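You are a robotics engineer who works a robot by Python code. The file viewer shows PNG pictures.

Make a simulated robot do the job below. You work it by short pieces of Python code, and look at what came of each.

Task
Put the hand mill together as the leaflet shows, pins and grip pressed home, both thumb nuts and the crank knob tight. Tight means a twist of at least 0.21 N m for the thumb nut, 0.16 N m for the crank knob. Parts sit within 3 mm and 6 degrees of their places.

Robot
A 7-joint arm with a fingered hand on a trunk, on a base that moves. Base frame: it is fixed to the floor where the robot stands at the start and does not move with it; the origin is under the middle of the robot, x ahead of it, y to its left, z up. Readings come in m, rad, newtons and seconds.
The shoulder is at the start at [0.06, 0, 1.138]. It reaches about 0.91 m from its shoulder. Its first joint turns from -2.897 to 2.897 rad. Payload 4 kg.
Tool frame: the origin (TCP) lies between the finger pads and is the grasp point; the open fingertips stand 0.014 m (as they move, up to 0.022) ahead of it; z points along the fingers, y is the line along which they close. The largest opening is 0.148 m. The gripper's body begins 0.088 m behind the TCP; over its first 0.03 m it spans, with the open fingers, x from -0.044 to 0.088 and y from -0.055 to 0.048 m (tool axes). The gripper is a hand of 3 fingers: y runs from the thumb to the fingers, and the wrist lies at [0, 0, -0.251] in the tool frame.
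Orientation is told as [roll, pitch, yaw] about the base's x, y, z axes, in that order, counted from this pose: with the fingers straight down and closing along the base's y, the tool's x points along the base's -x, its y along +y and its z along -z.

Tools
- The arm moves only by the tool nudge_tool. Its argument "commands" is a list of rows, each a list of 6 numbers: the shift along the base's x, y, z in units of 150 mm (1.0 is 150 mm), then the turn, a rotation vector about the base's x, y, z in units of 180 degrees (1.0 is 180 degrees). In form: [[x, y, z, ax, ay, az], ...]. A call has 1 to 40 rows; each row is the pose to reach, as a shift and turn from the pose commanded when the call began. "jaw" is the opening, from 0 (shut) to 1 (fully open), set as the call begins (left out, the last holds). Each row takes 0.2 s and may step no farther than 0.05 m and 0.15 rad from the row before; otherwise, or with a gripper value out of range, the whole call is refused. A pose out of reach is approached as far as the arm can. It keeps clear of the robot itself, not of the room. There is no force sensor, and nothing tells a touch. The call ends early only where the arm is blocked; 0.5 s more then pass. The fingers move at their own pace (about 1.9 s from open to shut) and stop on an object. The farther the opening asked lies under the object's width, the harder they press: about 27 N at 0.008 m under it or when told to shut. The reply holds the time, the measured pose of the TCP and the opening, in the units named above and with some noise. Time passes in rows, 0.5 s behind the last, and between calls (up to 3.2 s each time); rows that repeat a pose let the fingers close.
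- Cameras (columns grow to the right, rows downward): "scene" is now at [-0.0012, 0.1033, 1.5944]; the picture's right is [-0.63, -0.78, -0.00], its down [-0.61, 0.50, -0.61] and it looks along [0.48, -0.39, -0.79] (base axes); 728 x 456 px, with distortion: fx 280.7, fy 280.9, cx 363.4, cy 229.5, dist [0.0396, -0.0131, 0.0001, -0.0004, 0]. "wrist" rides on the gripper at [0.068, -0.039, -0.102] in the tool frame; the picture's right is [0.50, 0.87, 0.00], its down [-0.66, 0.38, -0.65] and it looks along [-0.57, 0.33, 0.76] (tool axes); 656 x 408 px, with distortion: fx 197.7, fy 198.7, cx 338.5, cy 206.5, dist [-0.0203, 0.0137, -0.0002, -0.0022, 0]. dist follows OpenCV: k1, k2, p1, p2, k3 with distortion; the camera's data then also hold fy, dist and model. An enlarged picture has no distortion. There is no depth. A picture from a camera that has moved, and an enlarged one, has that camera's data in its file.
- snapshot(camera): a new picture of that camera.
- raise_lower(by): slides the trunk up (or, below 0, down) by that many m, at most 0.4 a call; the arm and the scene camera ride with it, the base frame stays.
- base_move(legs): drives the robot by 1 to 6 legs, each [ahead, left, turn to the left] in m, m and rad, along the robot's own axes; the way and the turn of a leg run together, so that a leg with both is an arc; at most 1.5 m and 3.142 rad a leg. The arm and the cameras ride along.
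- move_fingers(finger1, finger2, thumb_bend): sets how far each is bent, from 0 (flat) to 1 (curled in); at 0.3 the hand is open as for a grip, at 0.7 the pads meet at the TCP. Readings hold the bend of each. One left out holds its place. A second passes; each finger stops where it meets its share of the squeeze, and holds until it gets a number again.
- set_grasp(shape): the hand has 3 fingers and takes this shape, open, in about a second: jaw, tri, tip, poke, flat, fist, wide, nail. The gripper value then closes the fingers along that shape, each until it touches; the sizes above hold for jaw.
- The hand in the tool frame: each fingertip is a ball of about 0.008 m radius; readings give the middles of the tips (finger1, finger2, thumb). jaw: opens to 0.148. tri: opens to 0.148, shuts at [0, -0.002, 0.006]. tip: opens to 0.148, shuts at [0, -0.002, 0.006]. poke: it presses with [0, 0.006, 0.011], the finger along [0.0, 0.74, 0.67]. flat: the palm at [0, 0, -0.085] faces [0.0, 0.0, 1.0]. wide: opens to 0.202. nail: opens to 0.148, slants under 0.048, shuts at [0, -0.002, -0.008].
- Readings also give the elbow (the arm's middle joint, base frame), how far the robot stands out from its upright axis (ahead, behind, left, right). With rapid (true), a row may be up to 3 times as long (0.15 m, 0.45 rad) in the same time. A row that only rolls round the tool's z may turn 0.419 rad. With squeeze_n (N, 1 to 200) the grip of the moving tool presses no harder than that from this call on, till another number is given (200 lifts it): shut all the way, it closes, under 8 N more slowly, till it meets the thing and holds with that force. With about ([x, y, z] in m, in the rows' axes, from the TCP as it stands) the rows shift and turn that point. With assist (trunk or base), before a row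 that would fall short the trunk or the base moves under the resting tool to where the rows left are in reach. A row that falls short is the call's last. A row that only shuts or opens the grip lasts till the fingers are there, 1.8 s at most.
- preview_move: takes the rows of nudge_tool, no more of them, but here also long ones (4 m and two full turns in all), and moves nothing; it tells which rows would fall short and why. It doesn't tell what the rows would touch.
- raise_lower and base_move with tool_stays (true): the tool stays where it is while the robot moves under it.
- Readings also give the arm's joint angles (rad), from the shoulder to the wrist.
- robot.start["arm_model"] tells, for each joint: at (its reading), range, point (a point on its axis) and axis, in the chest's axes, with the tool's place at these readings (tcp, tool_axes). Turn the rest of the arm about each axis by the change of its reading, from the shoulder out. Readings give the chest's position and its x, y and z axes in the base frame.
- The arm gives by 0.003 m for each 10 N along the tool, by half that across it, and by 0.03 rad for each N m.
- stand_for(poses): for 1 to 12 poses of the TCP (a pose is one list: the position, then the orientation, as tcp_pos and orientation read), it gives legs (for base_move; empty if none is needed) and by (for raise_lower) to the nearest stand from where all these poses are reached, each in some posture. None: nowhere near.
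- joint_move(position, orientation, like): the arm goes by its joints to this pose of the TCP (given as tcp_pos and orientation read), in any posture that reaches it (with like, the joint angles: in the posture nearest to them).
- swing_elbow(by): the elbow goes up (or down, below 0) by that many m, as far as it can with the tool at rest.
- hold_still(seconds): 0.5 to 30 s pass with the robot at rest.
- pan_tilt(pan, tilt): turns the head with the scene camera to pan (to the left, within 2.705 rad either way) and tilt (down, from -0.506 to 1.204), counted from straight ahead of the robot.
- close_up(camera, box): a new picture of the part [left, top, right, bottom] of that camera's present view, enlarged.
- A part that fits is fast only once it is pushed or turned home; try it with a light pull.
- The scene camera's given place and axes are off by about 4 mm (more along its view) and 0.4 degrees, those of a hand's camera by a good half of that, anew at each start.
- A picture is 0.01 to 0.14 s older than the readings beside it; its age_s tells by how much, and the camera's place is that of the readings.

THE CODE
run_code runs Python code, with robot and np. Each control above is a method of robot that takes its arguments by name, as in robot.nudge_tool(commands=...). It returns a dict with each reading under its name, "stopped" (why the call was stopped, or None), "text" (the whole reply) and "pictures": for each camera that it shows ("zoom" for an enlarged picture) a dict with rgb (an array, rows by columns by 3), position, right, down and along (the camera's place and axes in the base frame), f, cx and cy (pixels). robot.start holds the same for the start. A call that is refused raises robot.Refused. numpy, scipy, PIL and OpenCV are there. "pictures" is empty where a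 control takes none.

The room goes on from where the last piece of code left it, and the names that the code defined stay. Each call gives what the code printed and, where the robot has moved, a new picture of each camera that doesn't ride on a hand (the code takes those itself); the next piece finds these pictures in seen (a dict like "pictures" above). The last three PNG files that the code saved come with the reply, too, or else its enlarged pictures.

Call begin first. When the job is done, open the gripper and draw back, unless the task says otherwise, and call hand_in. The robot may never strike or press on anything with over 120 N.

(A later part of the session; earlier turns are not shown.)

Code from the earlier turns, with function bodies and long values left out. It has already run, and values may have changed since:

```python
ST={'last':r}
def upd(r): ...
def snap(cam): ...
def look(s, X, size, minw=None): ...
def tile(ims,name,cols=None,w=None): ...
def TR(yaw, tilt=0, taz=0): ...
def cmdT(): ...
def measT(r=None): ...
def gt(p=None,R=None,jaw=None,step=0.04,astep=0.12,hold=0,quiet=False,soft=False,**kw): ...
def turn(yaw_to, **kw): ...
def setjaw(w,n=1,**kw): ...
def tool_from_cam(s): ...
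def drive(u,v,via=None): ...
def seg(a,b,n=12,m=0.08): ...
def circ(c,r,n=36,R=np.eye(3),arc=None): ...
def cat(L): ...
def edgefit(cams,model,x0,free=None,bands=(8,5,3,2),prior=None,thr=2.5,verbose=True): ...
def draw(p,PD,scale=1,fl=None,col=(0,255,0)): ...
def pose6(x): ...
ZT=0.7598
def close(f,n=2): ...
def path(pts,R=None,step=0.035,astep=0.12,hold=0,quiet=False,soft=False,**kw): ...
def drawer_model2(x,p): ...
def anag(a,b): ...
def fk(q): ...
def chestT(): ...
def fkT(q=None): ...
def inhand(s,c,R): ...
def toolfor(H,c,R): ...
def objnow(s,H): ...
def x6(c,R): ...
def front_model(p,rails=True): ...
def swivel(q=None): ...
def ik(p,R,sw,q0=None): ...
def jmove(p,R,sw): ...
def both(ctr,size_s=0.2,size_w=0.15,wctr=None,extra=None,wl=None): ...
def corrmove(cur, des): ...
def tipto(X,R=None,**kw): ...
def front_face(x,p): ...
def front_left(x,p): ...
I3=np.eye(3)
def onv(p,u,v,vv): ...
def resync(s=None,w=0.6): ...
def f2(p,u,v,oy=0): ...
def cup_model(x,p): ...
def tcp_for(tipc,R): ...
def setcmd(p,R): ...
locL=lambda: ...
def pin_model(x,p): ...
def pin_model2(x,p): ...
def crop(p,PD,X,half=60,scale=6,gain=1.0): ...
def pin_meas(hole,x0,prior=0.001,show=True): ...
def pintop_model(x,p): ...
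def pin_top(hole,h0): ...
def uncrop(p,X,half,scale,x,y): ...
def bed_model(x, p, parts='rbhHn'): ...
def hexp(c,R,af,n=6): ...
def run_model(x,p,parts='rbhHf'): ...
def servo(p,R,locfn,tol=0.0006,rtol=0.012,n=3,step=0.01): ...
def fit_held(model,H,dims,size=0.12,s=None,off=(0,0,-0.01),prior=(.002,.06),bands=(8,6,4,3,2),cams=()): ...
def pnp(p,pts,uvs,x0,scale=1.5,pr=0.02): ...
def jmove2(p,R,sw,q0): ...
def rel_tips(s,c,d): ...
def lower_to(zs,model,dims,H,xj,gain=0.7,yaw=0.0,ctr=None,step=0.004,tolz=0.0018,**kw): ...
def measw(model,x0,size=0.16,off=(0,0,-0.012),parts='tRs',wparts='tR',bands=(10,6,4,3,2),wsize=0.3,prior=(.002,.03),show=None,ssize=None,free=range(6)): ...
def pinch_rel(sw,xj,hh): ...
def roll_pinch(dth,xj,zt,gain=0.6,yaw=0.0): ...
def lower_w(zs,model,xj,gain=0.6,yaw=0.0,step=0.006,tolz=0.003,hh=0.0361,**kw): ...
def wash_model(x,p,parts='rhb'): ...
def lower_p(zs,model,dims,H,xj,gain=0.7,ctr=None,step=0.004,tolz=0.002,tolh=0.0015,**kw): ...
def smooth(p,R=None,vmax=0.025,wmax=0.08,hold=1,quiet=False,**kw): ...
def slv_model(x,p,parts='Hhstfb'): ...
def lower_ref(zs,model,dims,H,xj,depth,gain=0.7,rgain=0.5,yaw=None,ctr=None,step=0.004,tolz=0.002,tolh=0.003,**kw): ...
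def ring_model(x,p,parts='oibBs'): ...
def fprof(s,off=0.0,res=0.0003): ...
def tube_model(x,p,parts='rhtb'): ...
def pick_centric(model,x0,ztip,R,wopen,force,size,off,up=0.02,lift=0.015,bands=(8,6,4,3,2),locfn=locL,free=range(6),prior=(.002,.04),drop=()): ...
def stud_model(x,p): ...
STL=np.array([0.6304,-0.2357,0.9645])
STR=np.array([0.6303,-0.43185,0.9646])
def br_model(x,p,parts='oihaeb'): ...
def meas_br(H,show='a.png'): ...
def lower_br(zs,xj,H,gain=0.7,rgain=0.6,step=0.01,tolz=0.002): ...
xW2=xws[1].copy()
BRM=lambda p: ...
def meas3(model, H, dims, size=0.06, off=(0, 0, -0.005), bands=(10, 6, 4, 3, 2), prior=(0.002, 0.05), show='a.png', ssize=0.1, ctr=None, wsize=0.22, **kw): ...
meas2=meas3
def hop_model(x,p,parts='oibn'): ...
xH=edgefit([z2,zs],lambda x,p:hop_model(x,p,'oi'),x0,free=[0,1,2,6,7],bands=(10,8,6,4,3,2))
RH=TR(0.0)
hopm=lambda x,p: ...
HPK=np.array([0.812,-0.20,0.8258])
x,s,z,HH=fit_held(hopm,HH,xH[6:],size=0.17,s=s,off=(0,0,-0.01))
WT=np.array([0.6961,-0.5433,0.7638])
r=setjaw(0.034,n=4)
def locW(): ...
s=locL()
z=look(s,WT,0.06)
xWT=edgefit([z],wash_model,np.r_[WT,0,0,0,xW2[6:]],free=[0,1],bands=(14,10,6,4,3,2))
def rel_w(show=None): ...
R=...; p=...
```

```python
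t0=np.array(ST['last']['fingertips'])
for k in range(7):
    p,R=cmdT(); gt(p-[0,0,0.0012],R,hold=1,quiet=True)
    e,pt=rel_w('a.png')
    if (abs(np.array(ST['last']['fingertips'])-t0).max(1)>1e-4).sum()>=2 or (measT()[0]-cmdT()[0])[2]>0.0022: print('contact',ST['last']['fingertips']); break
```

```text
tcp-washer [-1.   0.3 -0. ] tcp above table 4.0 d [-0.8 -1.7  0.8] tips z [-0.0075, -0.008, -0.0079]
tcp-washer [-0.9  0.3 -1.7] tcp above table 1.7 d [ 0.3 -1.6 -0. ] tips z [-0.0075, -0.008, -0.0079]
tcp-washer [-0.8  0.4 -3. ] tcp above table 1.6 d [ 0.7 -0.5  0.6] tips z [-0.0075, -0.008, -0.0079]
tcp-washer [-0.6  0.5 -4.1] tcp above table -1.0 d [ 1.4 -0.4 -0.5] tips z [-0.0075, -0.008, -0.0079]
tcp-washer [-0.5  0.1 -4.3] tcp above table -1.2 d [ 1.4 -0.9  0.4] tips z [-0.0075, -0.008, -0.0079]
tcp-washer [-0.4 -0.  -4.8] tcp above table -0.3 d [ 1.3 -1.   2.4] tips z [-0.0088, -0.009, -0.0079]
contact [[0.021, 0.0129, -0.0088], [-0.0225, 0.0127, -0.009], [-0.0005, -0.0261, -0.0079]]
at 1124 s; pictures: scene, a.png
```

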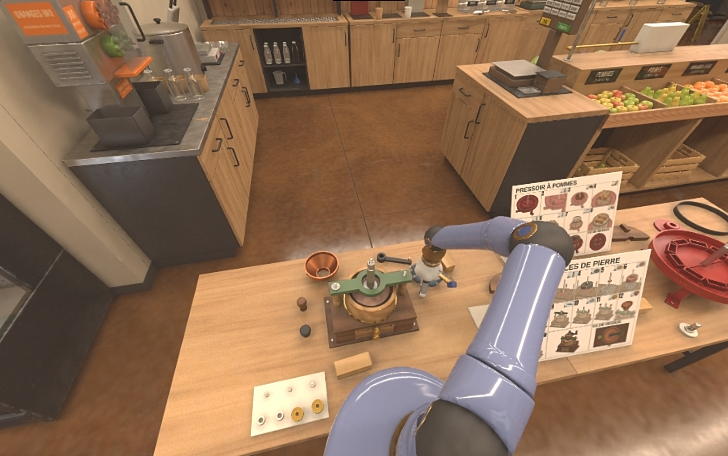

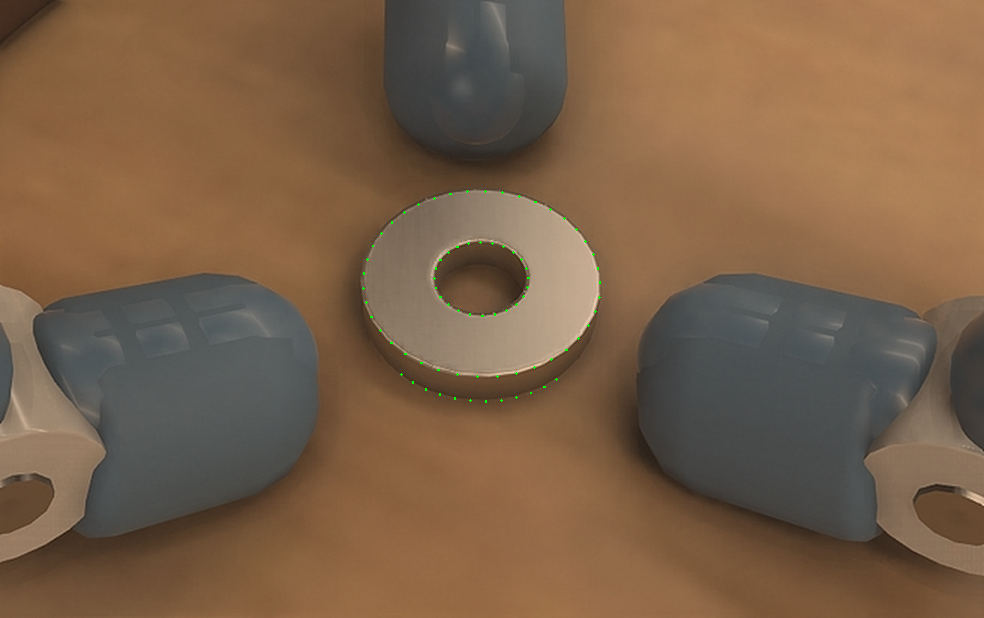

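```python
close(5,n=3)
e,pt=rel_w('b.png')
p,R=cmdT(); gt(p+[0,0,0.024],R,step=0.008,hold=1)
print(ST['last']['fingertips'],ST['last']['grip_width'])
s=snap('wrist'); pt,Rt=tool_from_cam(s); z=look(s,pt,0.07)
tile([draw(z,np.zeros((0,3)),1.5)],'a.png')
```

```text
closed w 0.019 [[ 14.5   7.9  -7.7]
 [-15.8   8.6  -8.5]
 [  0.  -17.8  -7.4]]
tcp-washer [ 0.3  2.9 -4.2] tcp above table 0.2 d [ 1.4 -1.1  2.8] tips z [-0.0077, -0.0085, -0.0074]
t=1126.6 pT=[ 696.0452 -542.4007 781.2  ] d=[ 0.1564 -1.1887 0.0652] dR=[ 4.   -0.0002 -0.1  ] yaw=-0.0 w=0.0203 q=[0.892, 1.211, 0.749, 1.593, -1.084, 0.803, -1.227]
[[0.014, 0.0079, -0.0086], [-0.014, 0.0089, -0.0095], [-0.0004, -0.0181, -0.0087]] 0.0203
at 1127 s; pictures: scene, b.png, a.png
```

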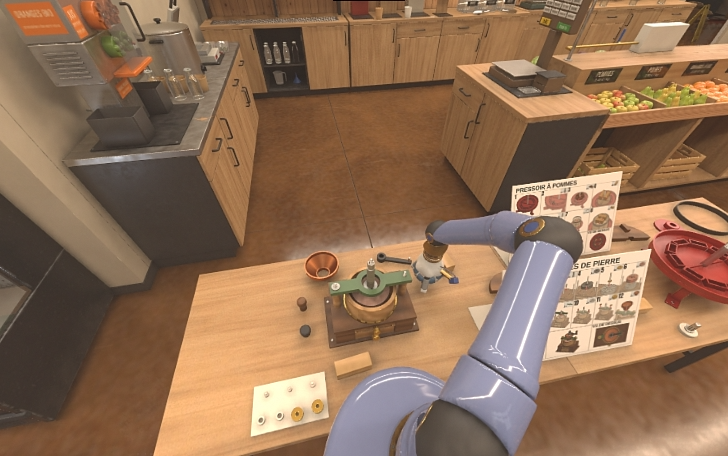

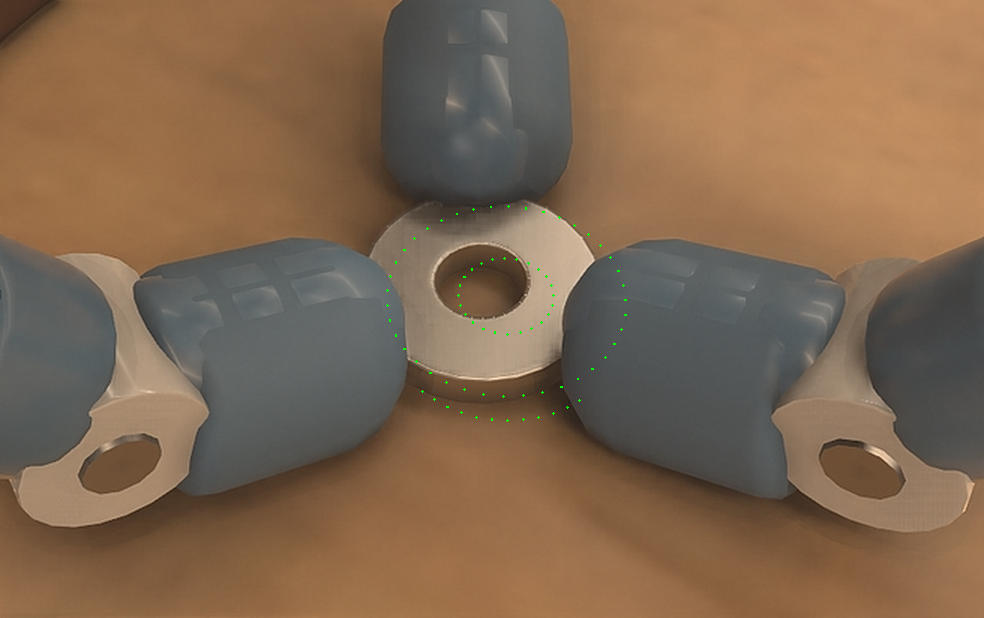

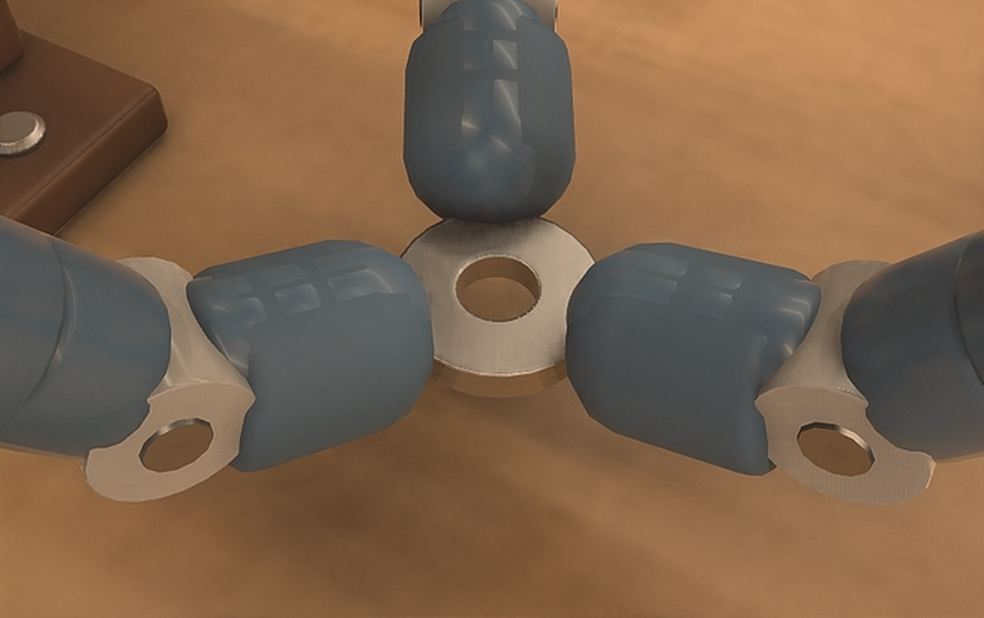

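```python
HW=(np.array([0,0,-0.004]),Rt.T@I3)
x,s,z,HW=fit_held(wash_model,HW,xW2[6:],size=0.06,off=(0,0,0),bands=(14,10,6,4,3,2),prior=(.002,.05)); print(HW[0]*1000)
p,R=cmdT(); smooth([p[0],p[1],0.995],R,vmax=0.03,quiet=True)
x,s,z,HW=fit_held(wash_model,HW,xW2[6:],size=0.06,off=(0,0,0),bands=(14,10,6,4,3,2),prior=(.002,.05)); print(HW[0]*1000, ST['last']['grip_width'])
assert ST['last']['grip_width']>0.015
smooth([STR[0],STR[1],0.985],R,vmax=0.025)
xj,HW,sw,ss=meas3(wash_model,HW,xW2[6:])
```

```text
fit [ 696.74 -542.44  785.31    0.38    6.33   -0.34   11.8     4.71    4.2 ] inl [0.67]
[-0.5471 -0.2773 -3.2332]
fit [ 698.69 -543.81  997.18    9.63    8.47    0.74   11.8     4.71    4.2 ] inl [0.67]
[-0.8277 -0.4627 -2.8397] 0.0201
t=1131.6 pT=[ 629.5401 -433.4678 987.  ] d=[-0.7599 -1.6178 2.  ] dR=[ 2.   -0.0001 -0.1  ] yaw=-0.0 w=0.0197 q=[1.051, 0.682, 1.114, 2.014, -0.77, 0.944, -1.098]
wrist [  0.2 -99.7 987.6   8.  -10.8  -1.2] joint [ -0.1 -99.9 988.    1.7  -4.7  -1.6] inhand [-0.6 -0.6 -2.7]
at 1132 s; pictures: scene, a.png
```

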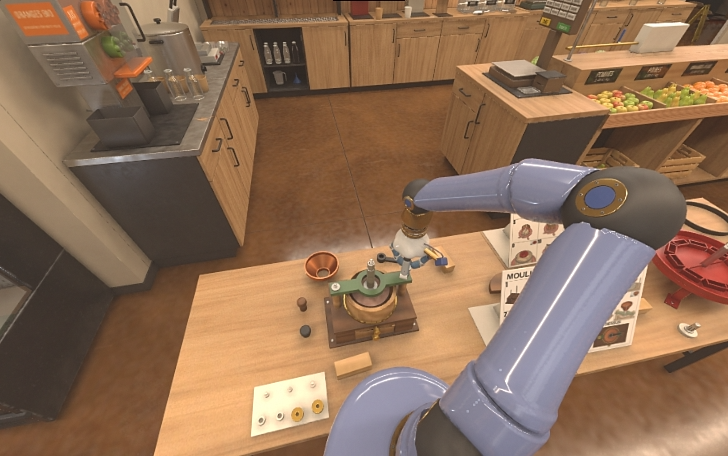

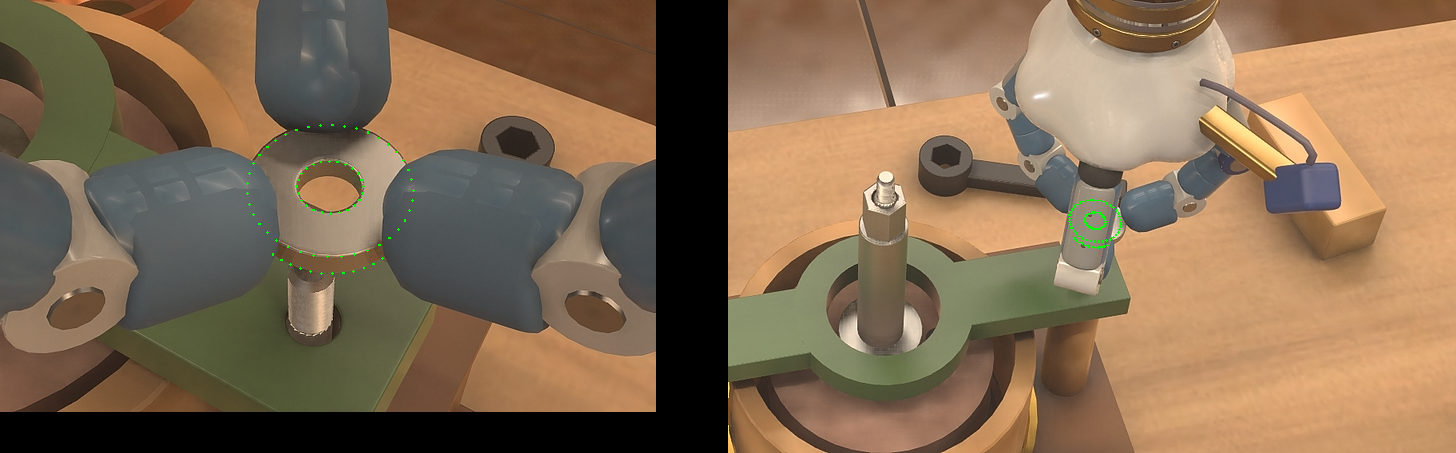

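```python
def trim(model,dims,H,xj,ctr,zt,tol=0.0004,n=6,gain=0.5,depth=0.0,**kw):
    for k in range(n):
        c,Rc=pose6(xj); e=c-Rc[:,2]*depth; off=(e-ctr)[:2]
        if np.linalg.norm(off)<tol and abs(xj[2]-zt)<0.0012: break
        pc,R=cmdT(); dz=zt-xj[2]; gt(pc+[-gain*off[0],-gain*off[1],dz if abs(dz)>0.0012 else 0],R,step=0.004,hold=1,quiet=True)
        xj,H,sw,ss=meas2(model,H,dims,**kw)
    c,Rc=pose6(xj); print('trimmed',((c-Rc[:,2]*depth-ctr)[:2]*1000).round(2),'z',xj[2])
    return xj,H
xj,HW=lower_p([0.977,0.972],wash_model,xW2[6:],HW,xj,ctr=STR,gain=0.6,tolz=0.003)
xj,HW=trim(wash_model,xW2[6:],HW,xj,STR,0.9705)
```

```text
wrist [  0.2 -99.8 976.1  10.7  -5.7  -0.5] joint [  0.3 -99.7 975.9  17.   -7.9  -0.4] inhand [-0.5 -0.7 -2.9]
   want 977.0 d [ 0.8 -1.1  0.4] off [ 0.5 -1.6]
wrist [ -0.5 -99.5 971.7  14.3  -3.4  -1.1] joint [ -0.3 -99.4 971.5  20.5  -7.3  -0.9] inhand [-0.6 -0.7 -2.9]
   want 972.0 d [-0.6 -1.8 -0.8] off [-0.1 -1.4]
wrist [ -0.5 -97.2 972.   11.2  -2.5  -1.8] joint [ -0.8 -97.3 972.3   8.2   2.3  -2.2] inhand [-0.4 -0.8 -3.1]
wrist [  0.8 -96.9 970.1   9.9  -4.7  -1.1] joint [  0.3 -97.2 970.9   6.2   7.9  -1.1] inhand [-0.5 -0.7 -3. ]
wrist [  0.6 -99.2 970.3  13.6  -4.   -1.5] joint [  0.8 -99.1 970.   17.3  -8.2  -1.5] inhand [-0.5 -0.7 -2.9]
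wrist [  0.  -97.5 969.6  -1.6  15.3  -1.8] joint [ -0.1 -97.6 969.8  -2.4  18.4  -1.7] inhand [-0.9 -0.5 -2.3]
wrist [  0.1 -97.4 969.6  -4.5  19.   -1.6] joint [  0.  -97.4 969.7  -3.9  20.3  -1.6] inhand [-0.9 -0.5 -2.2]
wrist [ -0.2 -98.7 970.2  -4.2  21.4  -2.8] joint [ -0.3 -98.8 970.4  -6.1  24.3  -3. ] inhand [-0.9 -0.5 -2.3]
trimmed [-0.12 -0.77] z 0.9704310329720959
at 1136 s; pictures: scene, a.png
```

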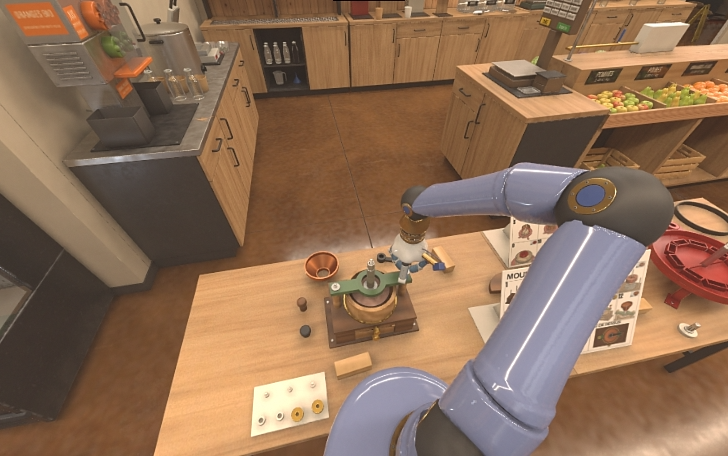

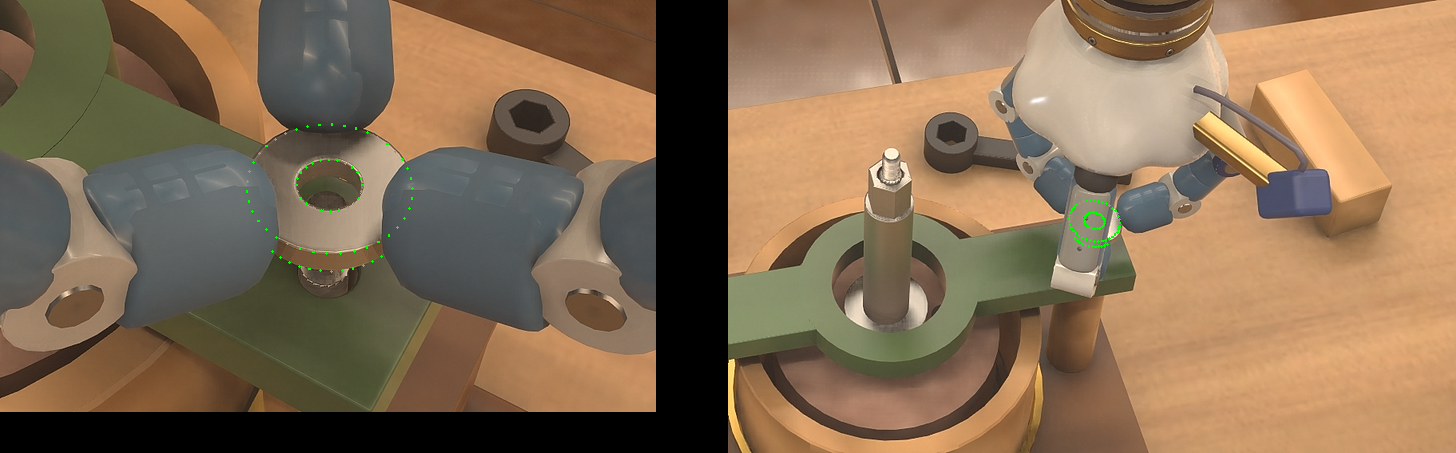

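```python
xj,HW=lower_p([0.9685,0.9665,0.9645,0.962,0.958,0.955],wash_model,xW2[6:],HW,xj,ctr=STR,gain=0.3,tolz=0.0016,tolh=0.001,step=0.002)
```

```text
wrist [  0.1 -96.9 968.4  -4.7  18.8  -2.3] joint [ -0.3 -97.1 969.   -9.7  30.2  -2.4] inhand [-0.9 -0.5 -2.3]
   want 968.5 d [-0.1 -0.8  1.3] off [-0.2  0.9]
wrist [  0.7 -97.4 966.4  -5.2  17.7  -2.1] joint [  0.3 -97.7 967.  -10.3  27.1  -2.3] inhand [-0.9 -0.5 -2.2]
   want 966.5 d [-0.4 -3.2  1.6] off [0.5 0.4]
wrist [ -0.1 -98.3 963.2  -8.7  -8.8  -3. ] joint [  0.1 -98.2 962.9  -3.4 -10.2  -3. ] inhand [-0.8 -0.3 -2.5]
   want 964.5 d [ 1.1 -0.2  1. ] off [ 0.2 -0.2]
wrist [ -0.1 -98.4 963.1  -4.8 -13.2  -2.9] joint [ -0.1 -98.4 963.   -1.5 -13.1  -2.8] inhand [-0.7 -0.6 -2.8]
   want 962.0 d [ 1.2 -0.1  1.5] off [ 0.1 -0.3]
wrist [ -0.6 -97.9 956.5 -17.1 -21.1  -3.2] joint [ -0.7 -98.  956.7 -17.8 -20.2  -3.1] inhand [-0.5 -0.4 -2.7]
   want 958.0 d [ 0.6 -2.2 -1.5] off [-0.5  0. ]
wrist [ -0.  -97.7 954.2   0.  -41.9  -2. ] joint [ -0.2 -97.8 954.5  -0.9 -37.4  -2.1] inhand [-0.5 -0.4 -2.4]
   want 955.0 d [ 1.1 -2.2 -1.6] off [-0.   0.2]
at 1141 s; pictures: scene, a.png
```

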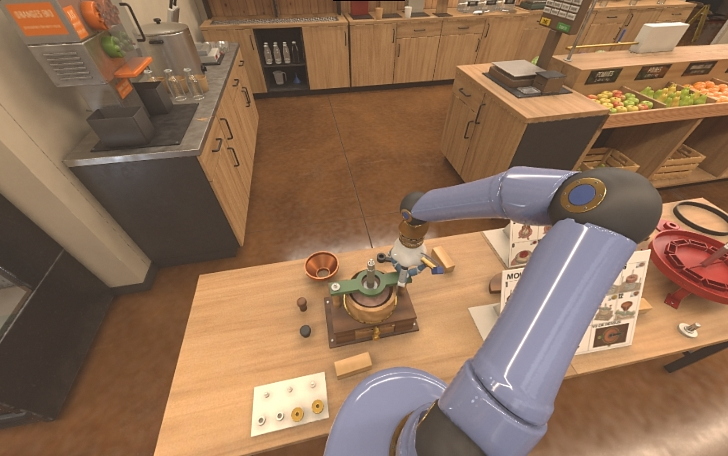

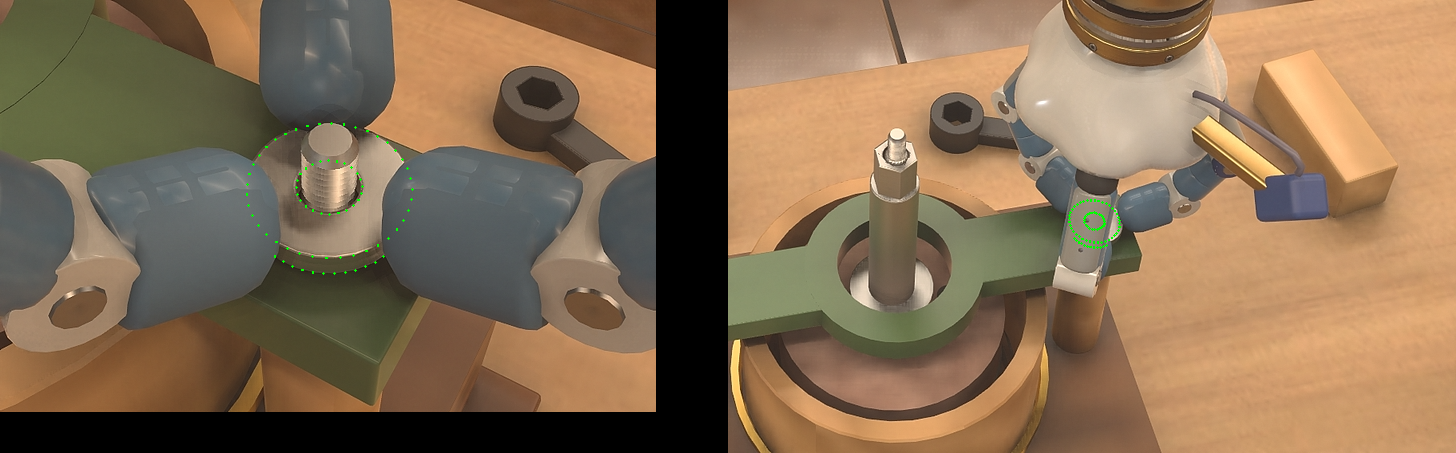

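```python
setjaw(0.036,n=4)
p,R=cmdT(); gt(p+[0,0,0.03],R,step=0.01,hold=1)
sw=snap('wrist'); xWR,_,sw,ss=meas3(wash_model,inhand(sw,[STR[0],STR[1],0.952],I3),xW2[6:],show='c.png')
p,R=cmdT(); gt(p+[0,-0.01,0.12],R,step=0.035)
upd(robot.set_grasp(shape='jaw'))
gt([0.60,-0.33,1.11],TR(np.radians(-30)),step=0.04,jaw=0.05/0.148,squeeze_n=12)
drive(-0.02,-0.22)
N1=np.array([0.3951,-0.0977,0.781]); N2=np.array([0.402,-0.1489,0.781]); RN=TR(np.radians(-60))
path([(N2+[0.01,0,0.2],RN),(N2+[0,0,0.06],RN)],step=0.04,hold=1)
upd(robot.pan_tilt(pan=0.0,tilt=1.0))
s1=locL(); za=[look(s1,W-[0,0,0.006],0.06) for W in (N1,N2)]
gt(N2+[0.0,0.02,0.03],TR(np.radians(-110)),hold=1,step=0.02,jaw=0.1/0.148)
s2=locL(); zb=[look(s2,W-[0,0,0.006],0.06) for W in (N1,N2)]
tile([draw(z,np.zeros((0,3))) for z in za+zb if z is not None],'a.png',cols=2)
```

```text
t=1143.7 pT=[ 629.8485 -430.5687 984.4  ] d=[ 0.4039 -0.7309 0.6519] dR=[ 2.   -0.0001 -0.1  ] yaw=-0.0 w=0.0342 q=[1.045, 0.682, 1.114, 2.021, -0.771, 0.939, -1.087]
wrist [ -0.4 -98.9 952.1  -2.1   3.1   0.5] joint [ -0.4 -98.9 952.1   0.4   5.2   0.4] inhand [-1.4 -2.  31.2]
t=1145.0 pT=[ 629.4315 -439.2235 1106.4  ] d=[-0.0132 0.6142 2.6519] dR=[ 3.9999 -1.0002 -0.098 ] yaw=-0.0 w=0.0343 q=[1.232, 0.525, 1.351, 1.855, -0.546, 1.213, -1.276]
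t=1147.3 pT=[ 601.6127 -332.3465 1111.1  ] d=[ 1.6127 -2.3465 1.1  ] dR=[ 0.2293 -3.5982 -1.4982] yaw=-30.1 w=0.0767 q=[1.077, 0.302, 1.333, 1.972, -0.328, 1.117, -0.649]
robot [-0.017  -0.2158  1.1537] head -0.004570161272614892 None t=1149.8 pT=[ 414.9915 -188.7538 1110.6  ] d=[0. 0. 0.] dR=[0. 0. 0.] yaw=-30.3 w=0.0493 q=[1.079, 0.305, 1.335, 1.972, -0.328, 1.115, -0.654]
t=1152.1 pT=[ 399.1077 -149.9357 841.5  ] d=[-2.8923 -1.0357 0.5  ] dR=[ 2.7314 -0.7346 -1.9044] yaw=-60.1 w=0.0493 q=[0.271, 0.752, 0.518, 2.197, -0.949, 0.428, 0.499]
t=1155.4 pT=[ 400.993 -130.1371 811.5  ] d=[-1.007 -1.2371 0.5  ] dR=[ 1.8786 -0.6861 -2.2378] yaw=-110.1 w=0.0985 q=[0.0, 0.791, 0.269, 2.152, -0.724, 0.286, 1.239]
at 1155 s; pictures: scene, c.png, a.png
```

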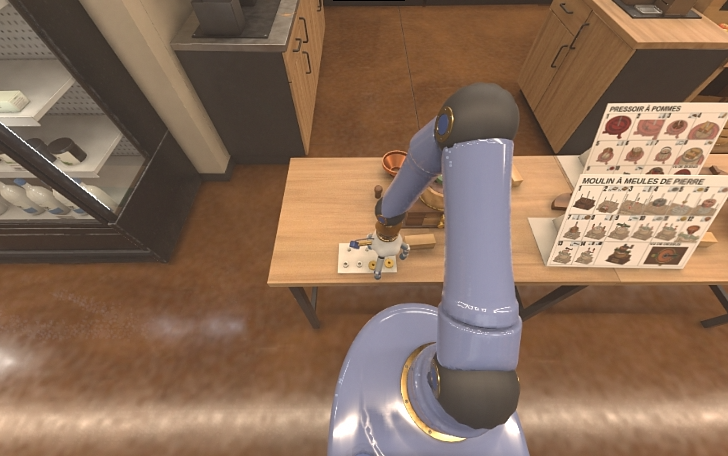

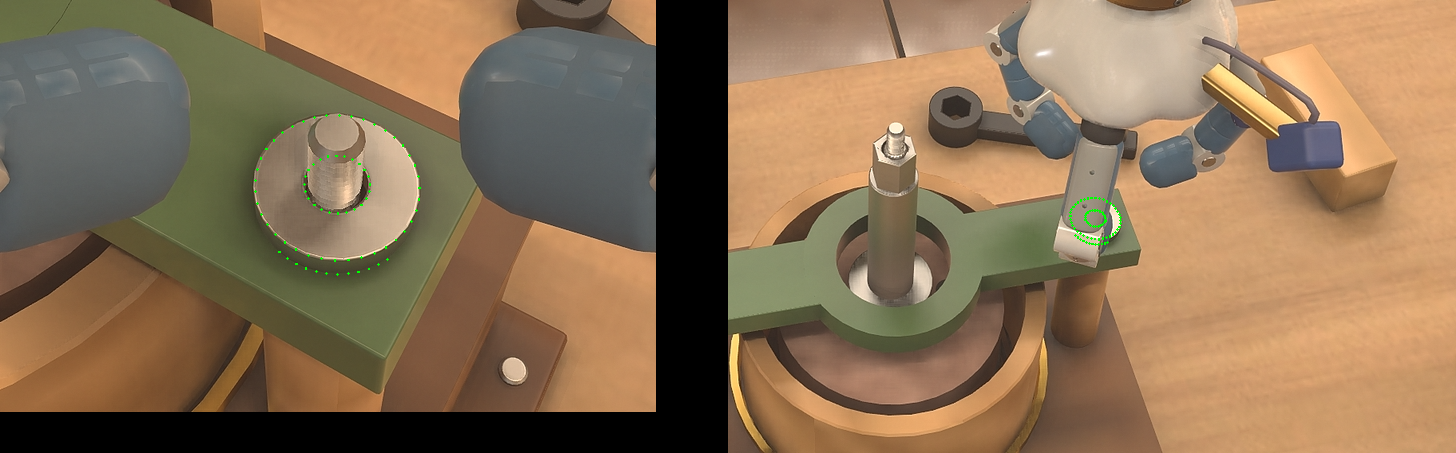

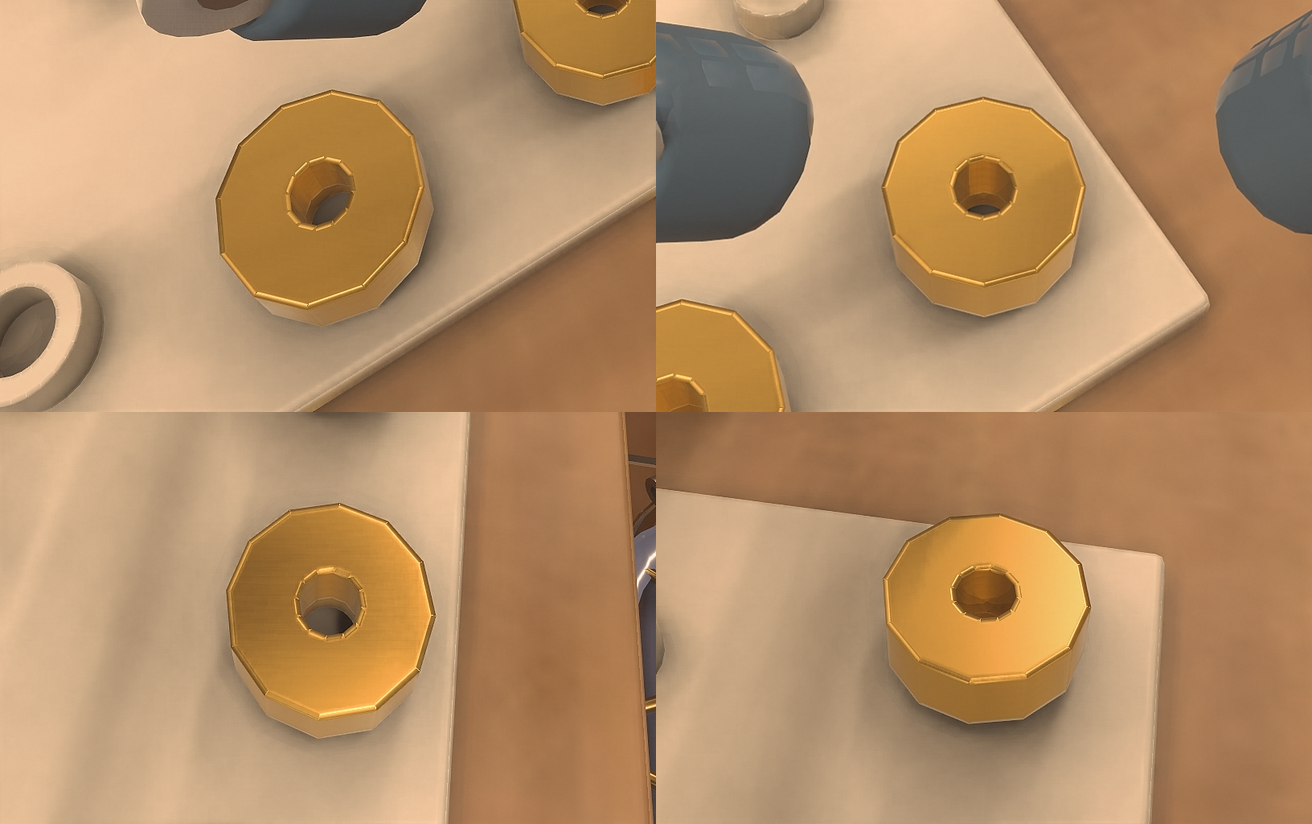

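```python
def poly(c,R,rc,N,n=4,near=None,half=1.0):
    q=[c+R@np.array([np.cos(k*2*np.pi/N),np.sin(k*2*np.pi/N),0])*rc for k in range(N)]
    ks=range(N)
    if near is not None:
        d=R.T@(near-c); a=np.arctan2(d[1],d[0]); k0=int(np.floor(a/(2*np.pi/N))); ks=[(k0+j)%N for j in range(-int(half),int(half)+1)]
    return [seg(q[k],q[(k+1)%N],n,0.2) for k in ks]
def nut_model(x,p,parts='rhb'):
    c,R=pose6(x);rc,rh,th=x[6:9];L=[]
    if 'r' in parts: L+=poly(c,R,rc,12)
    if 'h' in parts: L.append(circ(c,rh,20,R))
    if 'b' in parts:
        # near bottom edges, chosen from the camera side with a fixed count
        d=R.T@(p['position']-c); a=np.arctan2(d[1],d[0]); th_=np.linspace(a-0.75,a+0.75,14); w=np.pi/6
        ph=(th_%w)-w/2; r=rc*np.cos(w/2)/np.cos(ph); tn=th_-ph
        L.append((c-R[:,2]*th+(np.stack([np.cos(th_),np.sin(th_),0*th_],-1)*r[:,None])@R.T,np.stack([-np.sin(tn),np.cos(tn),0*tn],-1)@R.T))
    return cat(L)
xns=[];ims=[]
for W,a,b in zip((N1,N2),za,zb):
    best=None
    for y0 in (0,0.17,0.35):
        x=edgefit([a,b],nut_model,np.r_[W,0,0,y0,0.0155,0.0045,0.010],free=[0,1,2,5,6,7,8],bands=(10,6,4,3,2),prior=[.002]*3+[1,1,.3]+[.003]*3)
    xns.append(x); ims+=[draw(a,nut_model(x,a)),draw(b,nut_model(x,b))]
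tile(ims,'a.png',cols=2)
```

```text
fit [395.36 -97.61 781.     0.     0.    51.07  14.82   4.5   12.64] inl [0.79, 0.76]
fit [395.35 -97.61 781.05   0.     0.    51.78  14.82   4.77  12.68] inl [0.83, 0.63]
fit [395.35 -97.61 781.01   0.     0.   575.2   14.82   4.51  12.63] inl [0.78, 0.73]
fit [ 401.87 -148.4   781.52    0.      0.     -0.1    14.72    4.58   11.31] inl [0.57, 0.66]
fit [ 401.81 -148.54  781.88    0.      0.     -1.55   14.81    4.76   11.74] inl [0.8, 0.6]
fit [ 402.17 -148.84  781.09    0.      0.    520.27   14.81    4.65   12.24] inl [0.65, 0.65]
at 1155 s; pictures: a.png
```

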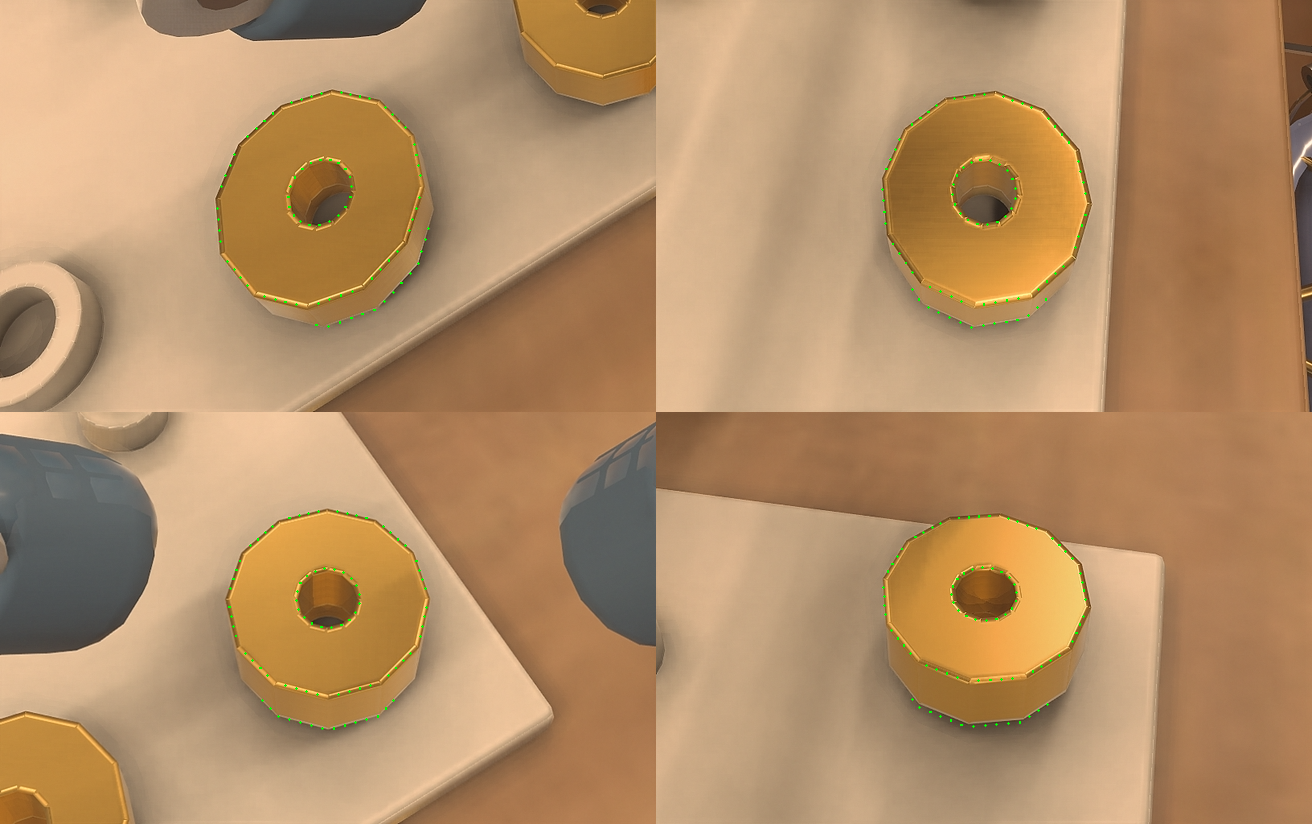

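```python
ND=np.array([0.0149,0.0046,0.012])
xN2=np.r_[0.4020,-0.1487,0.781,0,0,0.0,ND]; xN1=np.r_[0.39535,-0.0976,0.781,0,0,0.0515,ND]
gt(N2+[0,0,0.06],TR(np.radians(-110)),jaw=0.046/0.148,quiet=True)
turn(np.radians(15)); RN=TR(np.radians(15))
x,HN=pick_centric(nut_model,xN2,0.7752,RN,0.046,15,0.065,(0,0,-0.004),up=0.02,lift=0.015,bands=(12,8,6,4,3,2),prior=(.002,.05),drop=['nut2'])
assert x[2]>0.79
path([(cmdT()[0]+[0,0,0.1],RN),([0.47,-0.2,1.02],RN)],step=0.035)
drive(0.08,-0.17)
path([([STL[0],STL[1]+0.01,1.02],RN),([STL[0],STL[1],1.0],RN)],step=0.03,hold=1)
upd(robot.pan_tilt(pan=-0.2,tilt=0.8))
KN=dict(size=0.065,off=(0,0,-0.008),bands=(10,6,4,3,2))
xj,HN,sw,ss=meas3(nut_model,HN,ND,**KN)
```

```text
servo err [0.95 1.31 0.78] [1.5 2.1 0. ]
 servo err [-0.38 -0.49 -0.62] [-0.4  1.2 -1.2]
 servo err [-2.05 -0.01 -1.28] [0.5 1.2 0.3]
 servo err [-0.56 -1.32  0.7 ] [0.1 1.3 1.3]
 servo err [ 1.6   0.69 -0.34] [1.  1.8 1.1]
closed w 0.0253 [[ 16.1   9.5   6.1]
 [-17.3   8.9   5.1]
 [  0.  -21.3   5.5]]
fit [ 404.35 -148.77  779.68    7.98   18.81  -31.13   14.9     4.6    12.  ] inl [0.76]
fit [ 404.21 -148.07  795.08   29.43   -1.8   -28.97   14.9     4.6    12.  ] inl [0.72]
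inhand [-0.485  -0.9907  0.3203]
t=1167.2 pT=[ 469.7572 -199.2844 1022.  ] d=[-0.2428 0.7156 2.  ] dR=[ 0.1925 3.1564 -1.9009] yaw=14.9 w=0.0258 q=[0.831, 0.672, 1.164, 1.906, -0.714, 1.059, -1.197]
robot [ 0.0822 -0.1673  1.1529] head -0.004666114441653546 None t=1168.8 pT=[ 566.8899 -153.5653 1021.3  ] d=[0. 0. 0.] dR=[0. 0. 0.] yaw=14.9 w=0.0259 q=[0.829, 0.674, 1.162, 1.906, -0.716, 1.059, -1.197]
t=1170.8 pT=[ 629.7699 -236.5876 1000.4  ] d=[-0.6301 -0.8876 0.4  ] dR=[-0.7737 2.8985 -1.8994] yaw=14.9 w=0.0259 q=[0.819, 0.838, 1.04, 1.646, -0.787, 1.134, -1.401]
wrist [ -0.5  96.5 999.3  30.4  17.1 -38.1] joint [  -0.8   96.2 1000.    11.2   -0.2  -43.8] inhand [-0.5 -1.8 -0.1]
at 1172 s; pictures: scene, b.png, a.png
```

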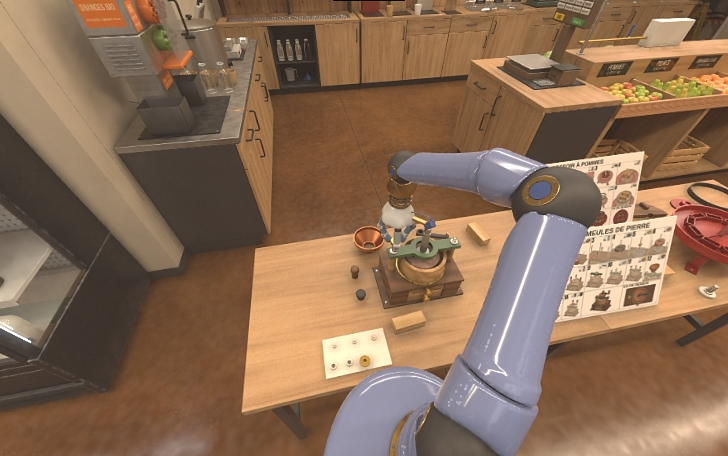

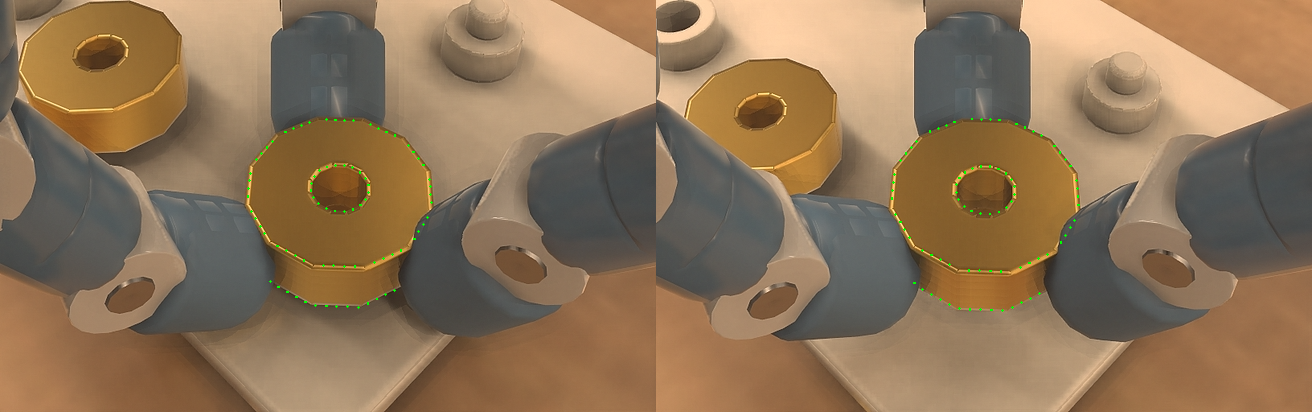

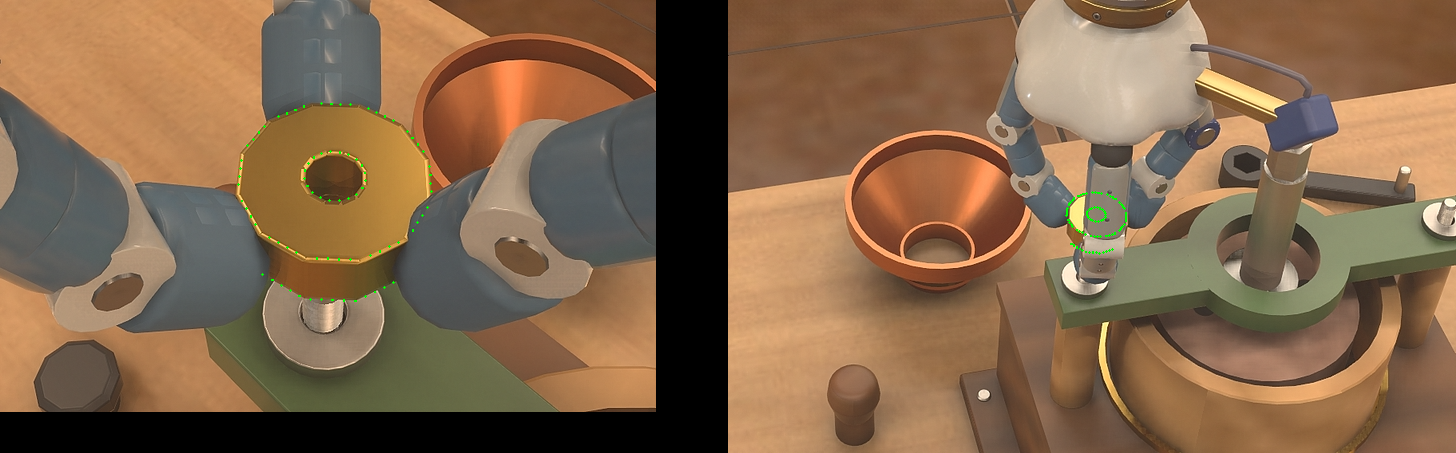

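```python
xj,HN=lower_p([0.991,0.987],nut_model,ND,HN,xj,ctr=STL,gain=0.6,tolz=0.003,**KN)
xj,HN=trim(nut_model,ND,HN,xj,STL,0.986,depth=0.0,tol=0.0006,gain=0.4,**KN)
xj,HN=lower_p([0.984,0.9825,0.981,0.9795,0.978,0.9765,0.975,0.9735],nut_model,ND,HN,xj,ctr=STL,gain=0.3,tolz=0.0014,step=0.002,**KN)
```

```text
wrist [  1.4  97.5 990.7  28.9  17.8 -36.2] joint [  1.3  97.4 990.8  24.6  14.9 -42.1] inhand [-0.5 -1.8 -0.2]
   want 991.0 d [-0.   0.  -0.5] off [ 1.4 -0.7]
wrist [  0.5  97.6 987.6  27.6  23.5 -42.2] joint [  0.5  97.7 987.6  24.4  15.2 -44.1] inhand [-0.4 -1.8 -0.3]
   want 987.0 d [ 0.4 -0.2  1.6] off [ 0.6 -0.4]
wrist [  1.   97.3 986.1  34.4  16.8 -28.8] joint [  0.8  97.2 986.5  25.2  15.9 -22.1] inhand [-0.3 -2.  -0.2]
wrist [  0.2  98.5 986.2  30.2  14.  -24.8] joint [  0.1  98.4 986.4  26.2  14.2 -16.9] inhand [-0.2 -2.1 -0.2]
trimmed [0.2 0.3] z 0.9864192377985291
wrist [  0.7  98.5 983.4  23.5  23.8 -37.9] joint [  0.7  98.4 983.5  21.7  23.  -38. ] inhand [-0.5 -2.2 -0. ]
   want 984.0 d [ 0.8 -0.4  0.4] off [0.8 0.3]
wrist [  0.7  98.6 982.8  25.9  23.8 -40.4] joint [  0.6  98.5 983.   19.9  22.6 -31.7] inhand [-0.5 -2.2  0.1]
   want 982.5 d [ 1.1 -0.3  1. ] off [0.7 0.3]
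wrist [ -0.2  98.3 979.4  24.6  18.5 -24.4] joint [ -0.4  98.1 979.8  17.6  16.1 -36.8] inhand [-0.6 -2.1  0.2]
   want 981.0 d [ 1.  -1.  -0.2] off [-0.3 -0.1]
wrist [ -0.   98.2 979.   24.9  17.6 -26.8] joint [ -0.3  97.9 979.5  20.2  28.3 -33.5] inhand [-0.7 -2.   0.3]
   want 979.5 d [ 0.9 -0.8 -0.3] off [-0.2 -0.2]
wrist [  0.6  98.3 977.2  31.2  13.7 -28.2] joint [  0.3  98.  977.8  24.   17.9 -36.1] inhand [-0.8 -2.   0.4]
   want 978.0 d [ 0.8  0.5 -0.5] off [ 0.4 -0.1]
wrist [ -0.1  98.6 976.1  30.5  10.8 -26.3] joint [ -0.3  98.4 976.5  25.8  20.8 -39.5] inhand [-0.8 -2.1  0.3]
   want 976.5 d [-0.6  0.8  0.1] off [-0.2  0.2]
wrist [ -0.1  98.4 975.9  22.7  21.4 -36.7] joint [ -0.1  98.3 975.9  23.5  24.5 -38.8] inhand [-0.6 -2.3 -0. ]
   want 975.0 d [-0.6  0.9  1.1] off [-0.1  0.2]
wrist [  0.1  98.7 973.   21.6  21.1 -50.3] joint [  0.1  98.6 973.1  21.3  23.  -50.4] inhand [-0.8 -2.3  0. ]
   want 973.5 d [ 1.5  0.3 -0.3] off [0.1 0.5]
at 1179 s; pictures: scene, a.png
```

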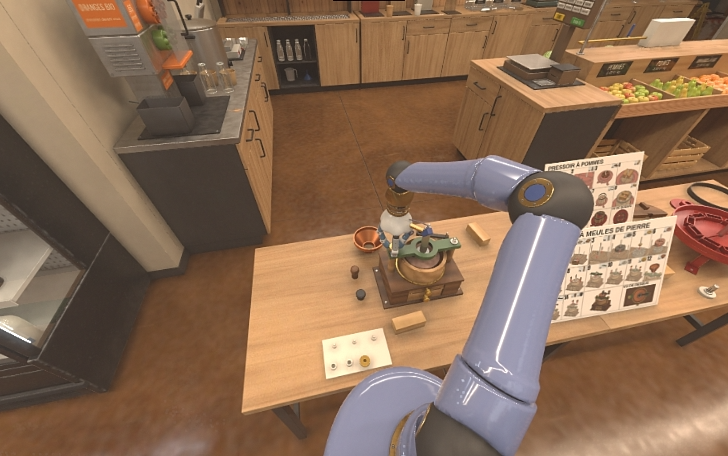

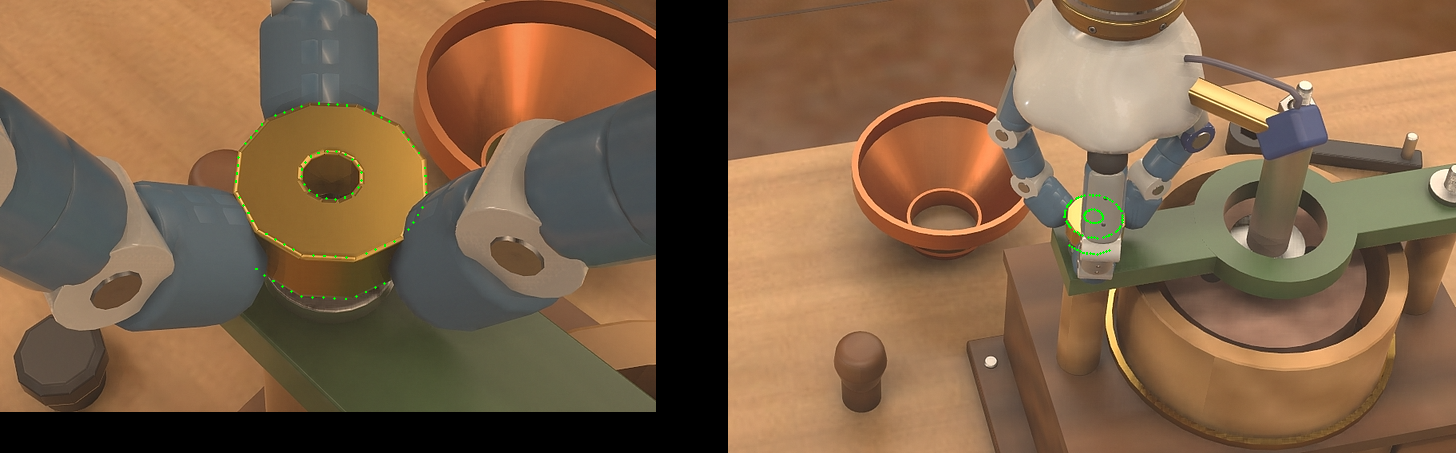

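```python
xj,HN=lower_p([0.9718,0.9705,0.9692,0.968,0.9668],nut_model,ND,HN,xj,ctr=STL,gain=0.3,tolz=0.0013,step=0.002,**KN)
```

```text
wrist [  0.7  98.8 971.8  16.9  27.4 -56.8] joint [  0.7  98.7 971.9  15.8  27.4 -59.5] inhand [-1.3 -2.3  0. ]
   want 971.8 d [ 1.5  1.6 -0.2] off [0.7 0.6]
wrist [  0.8  98.8 971.7  17.1  26.9 -58.8] joint [  0.7  98.7 971.8  16.1  28.4 -59.7] inhand [-1.4 -2.2 -0.1]
   want 970.5 d [1.7 1.6 1. ] off [0.8 0.6]
STOP
at 1180 s; pictures: scene, a.png
```

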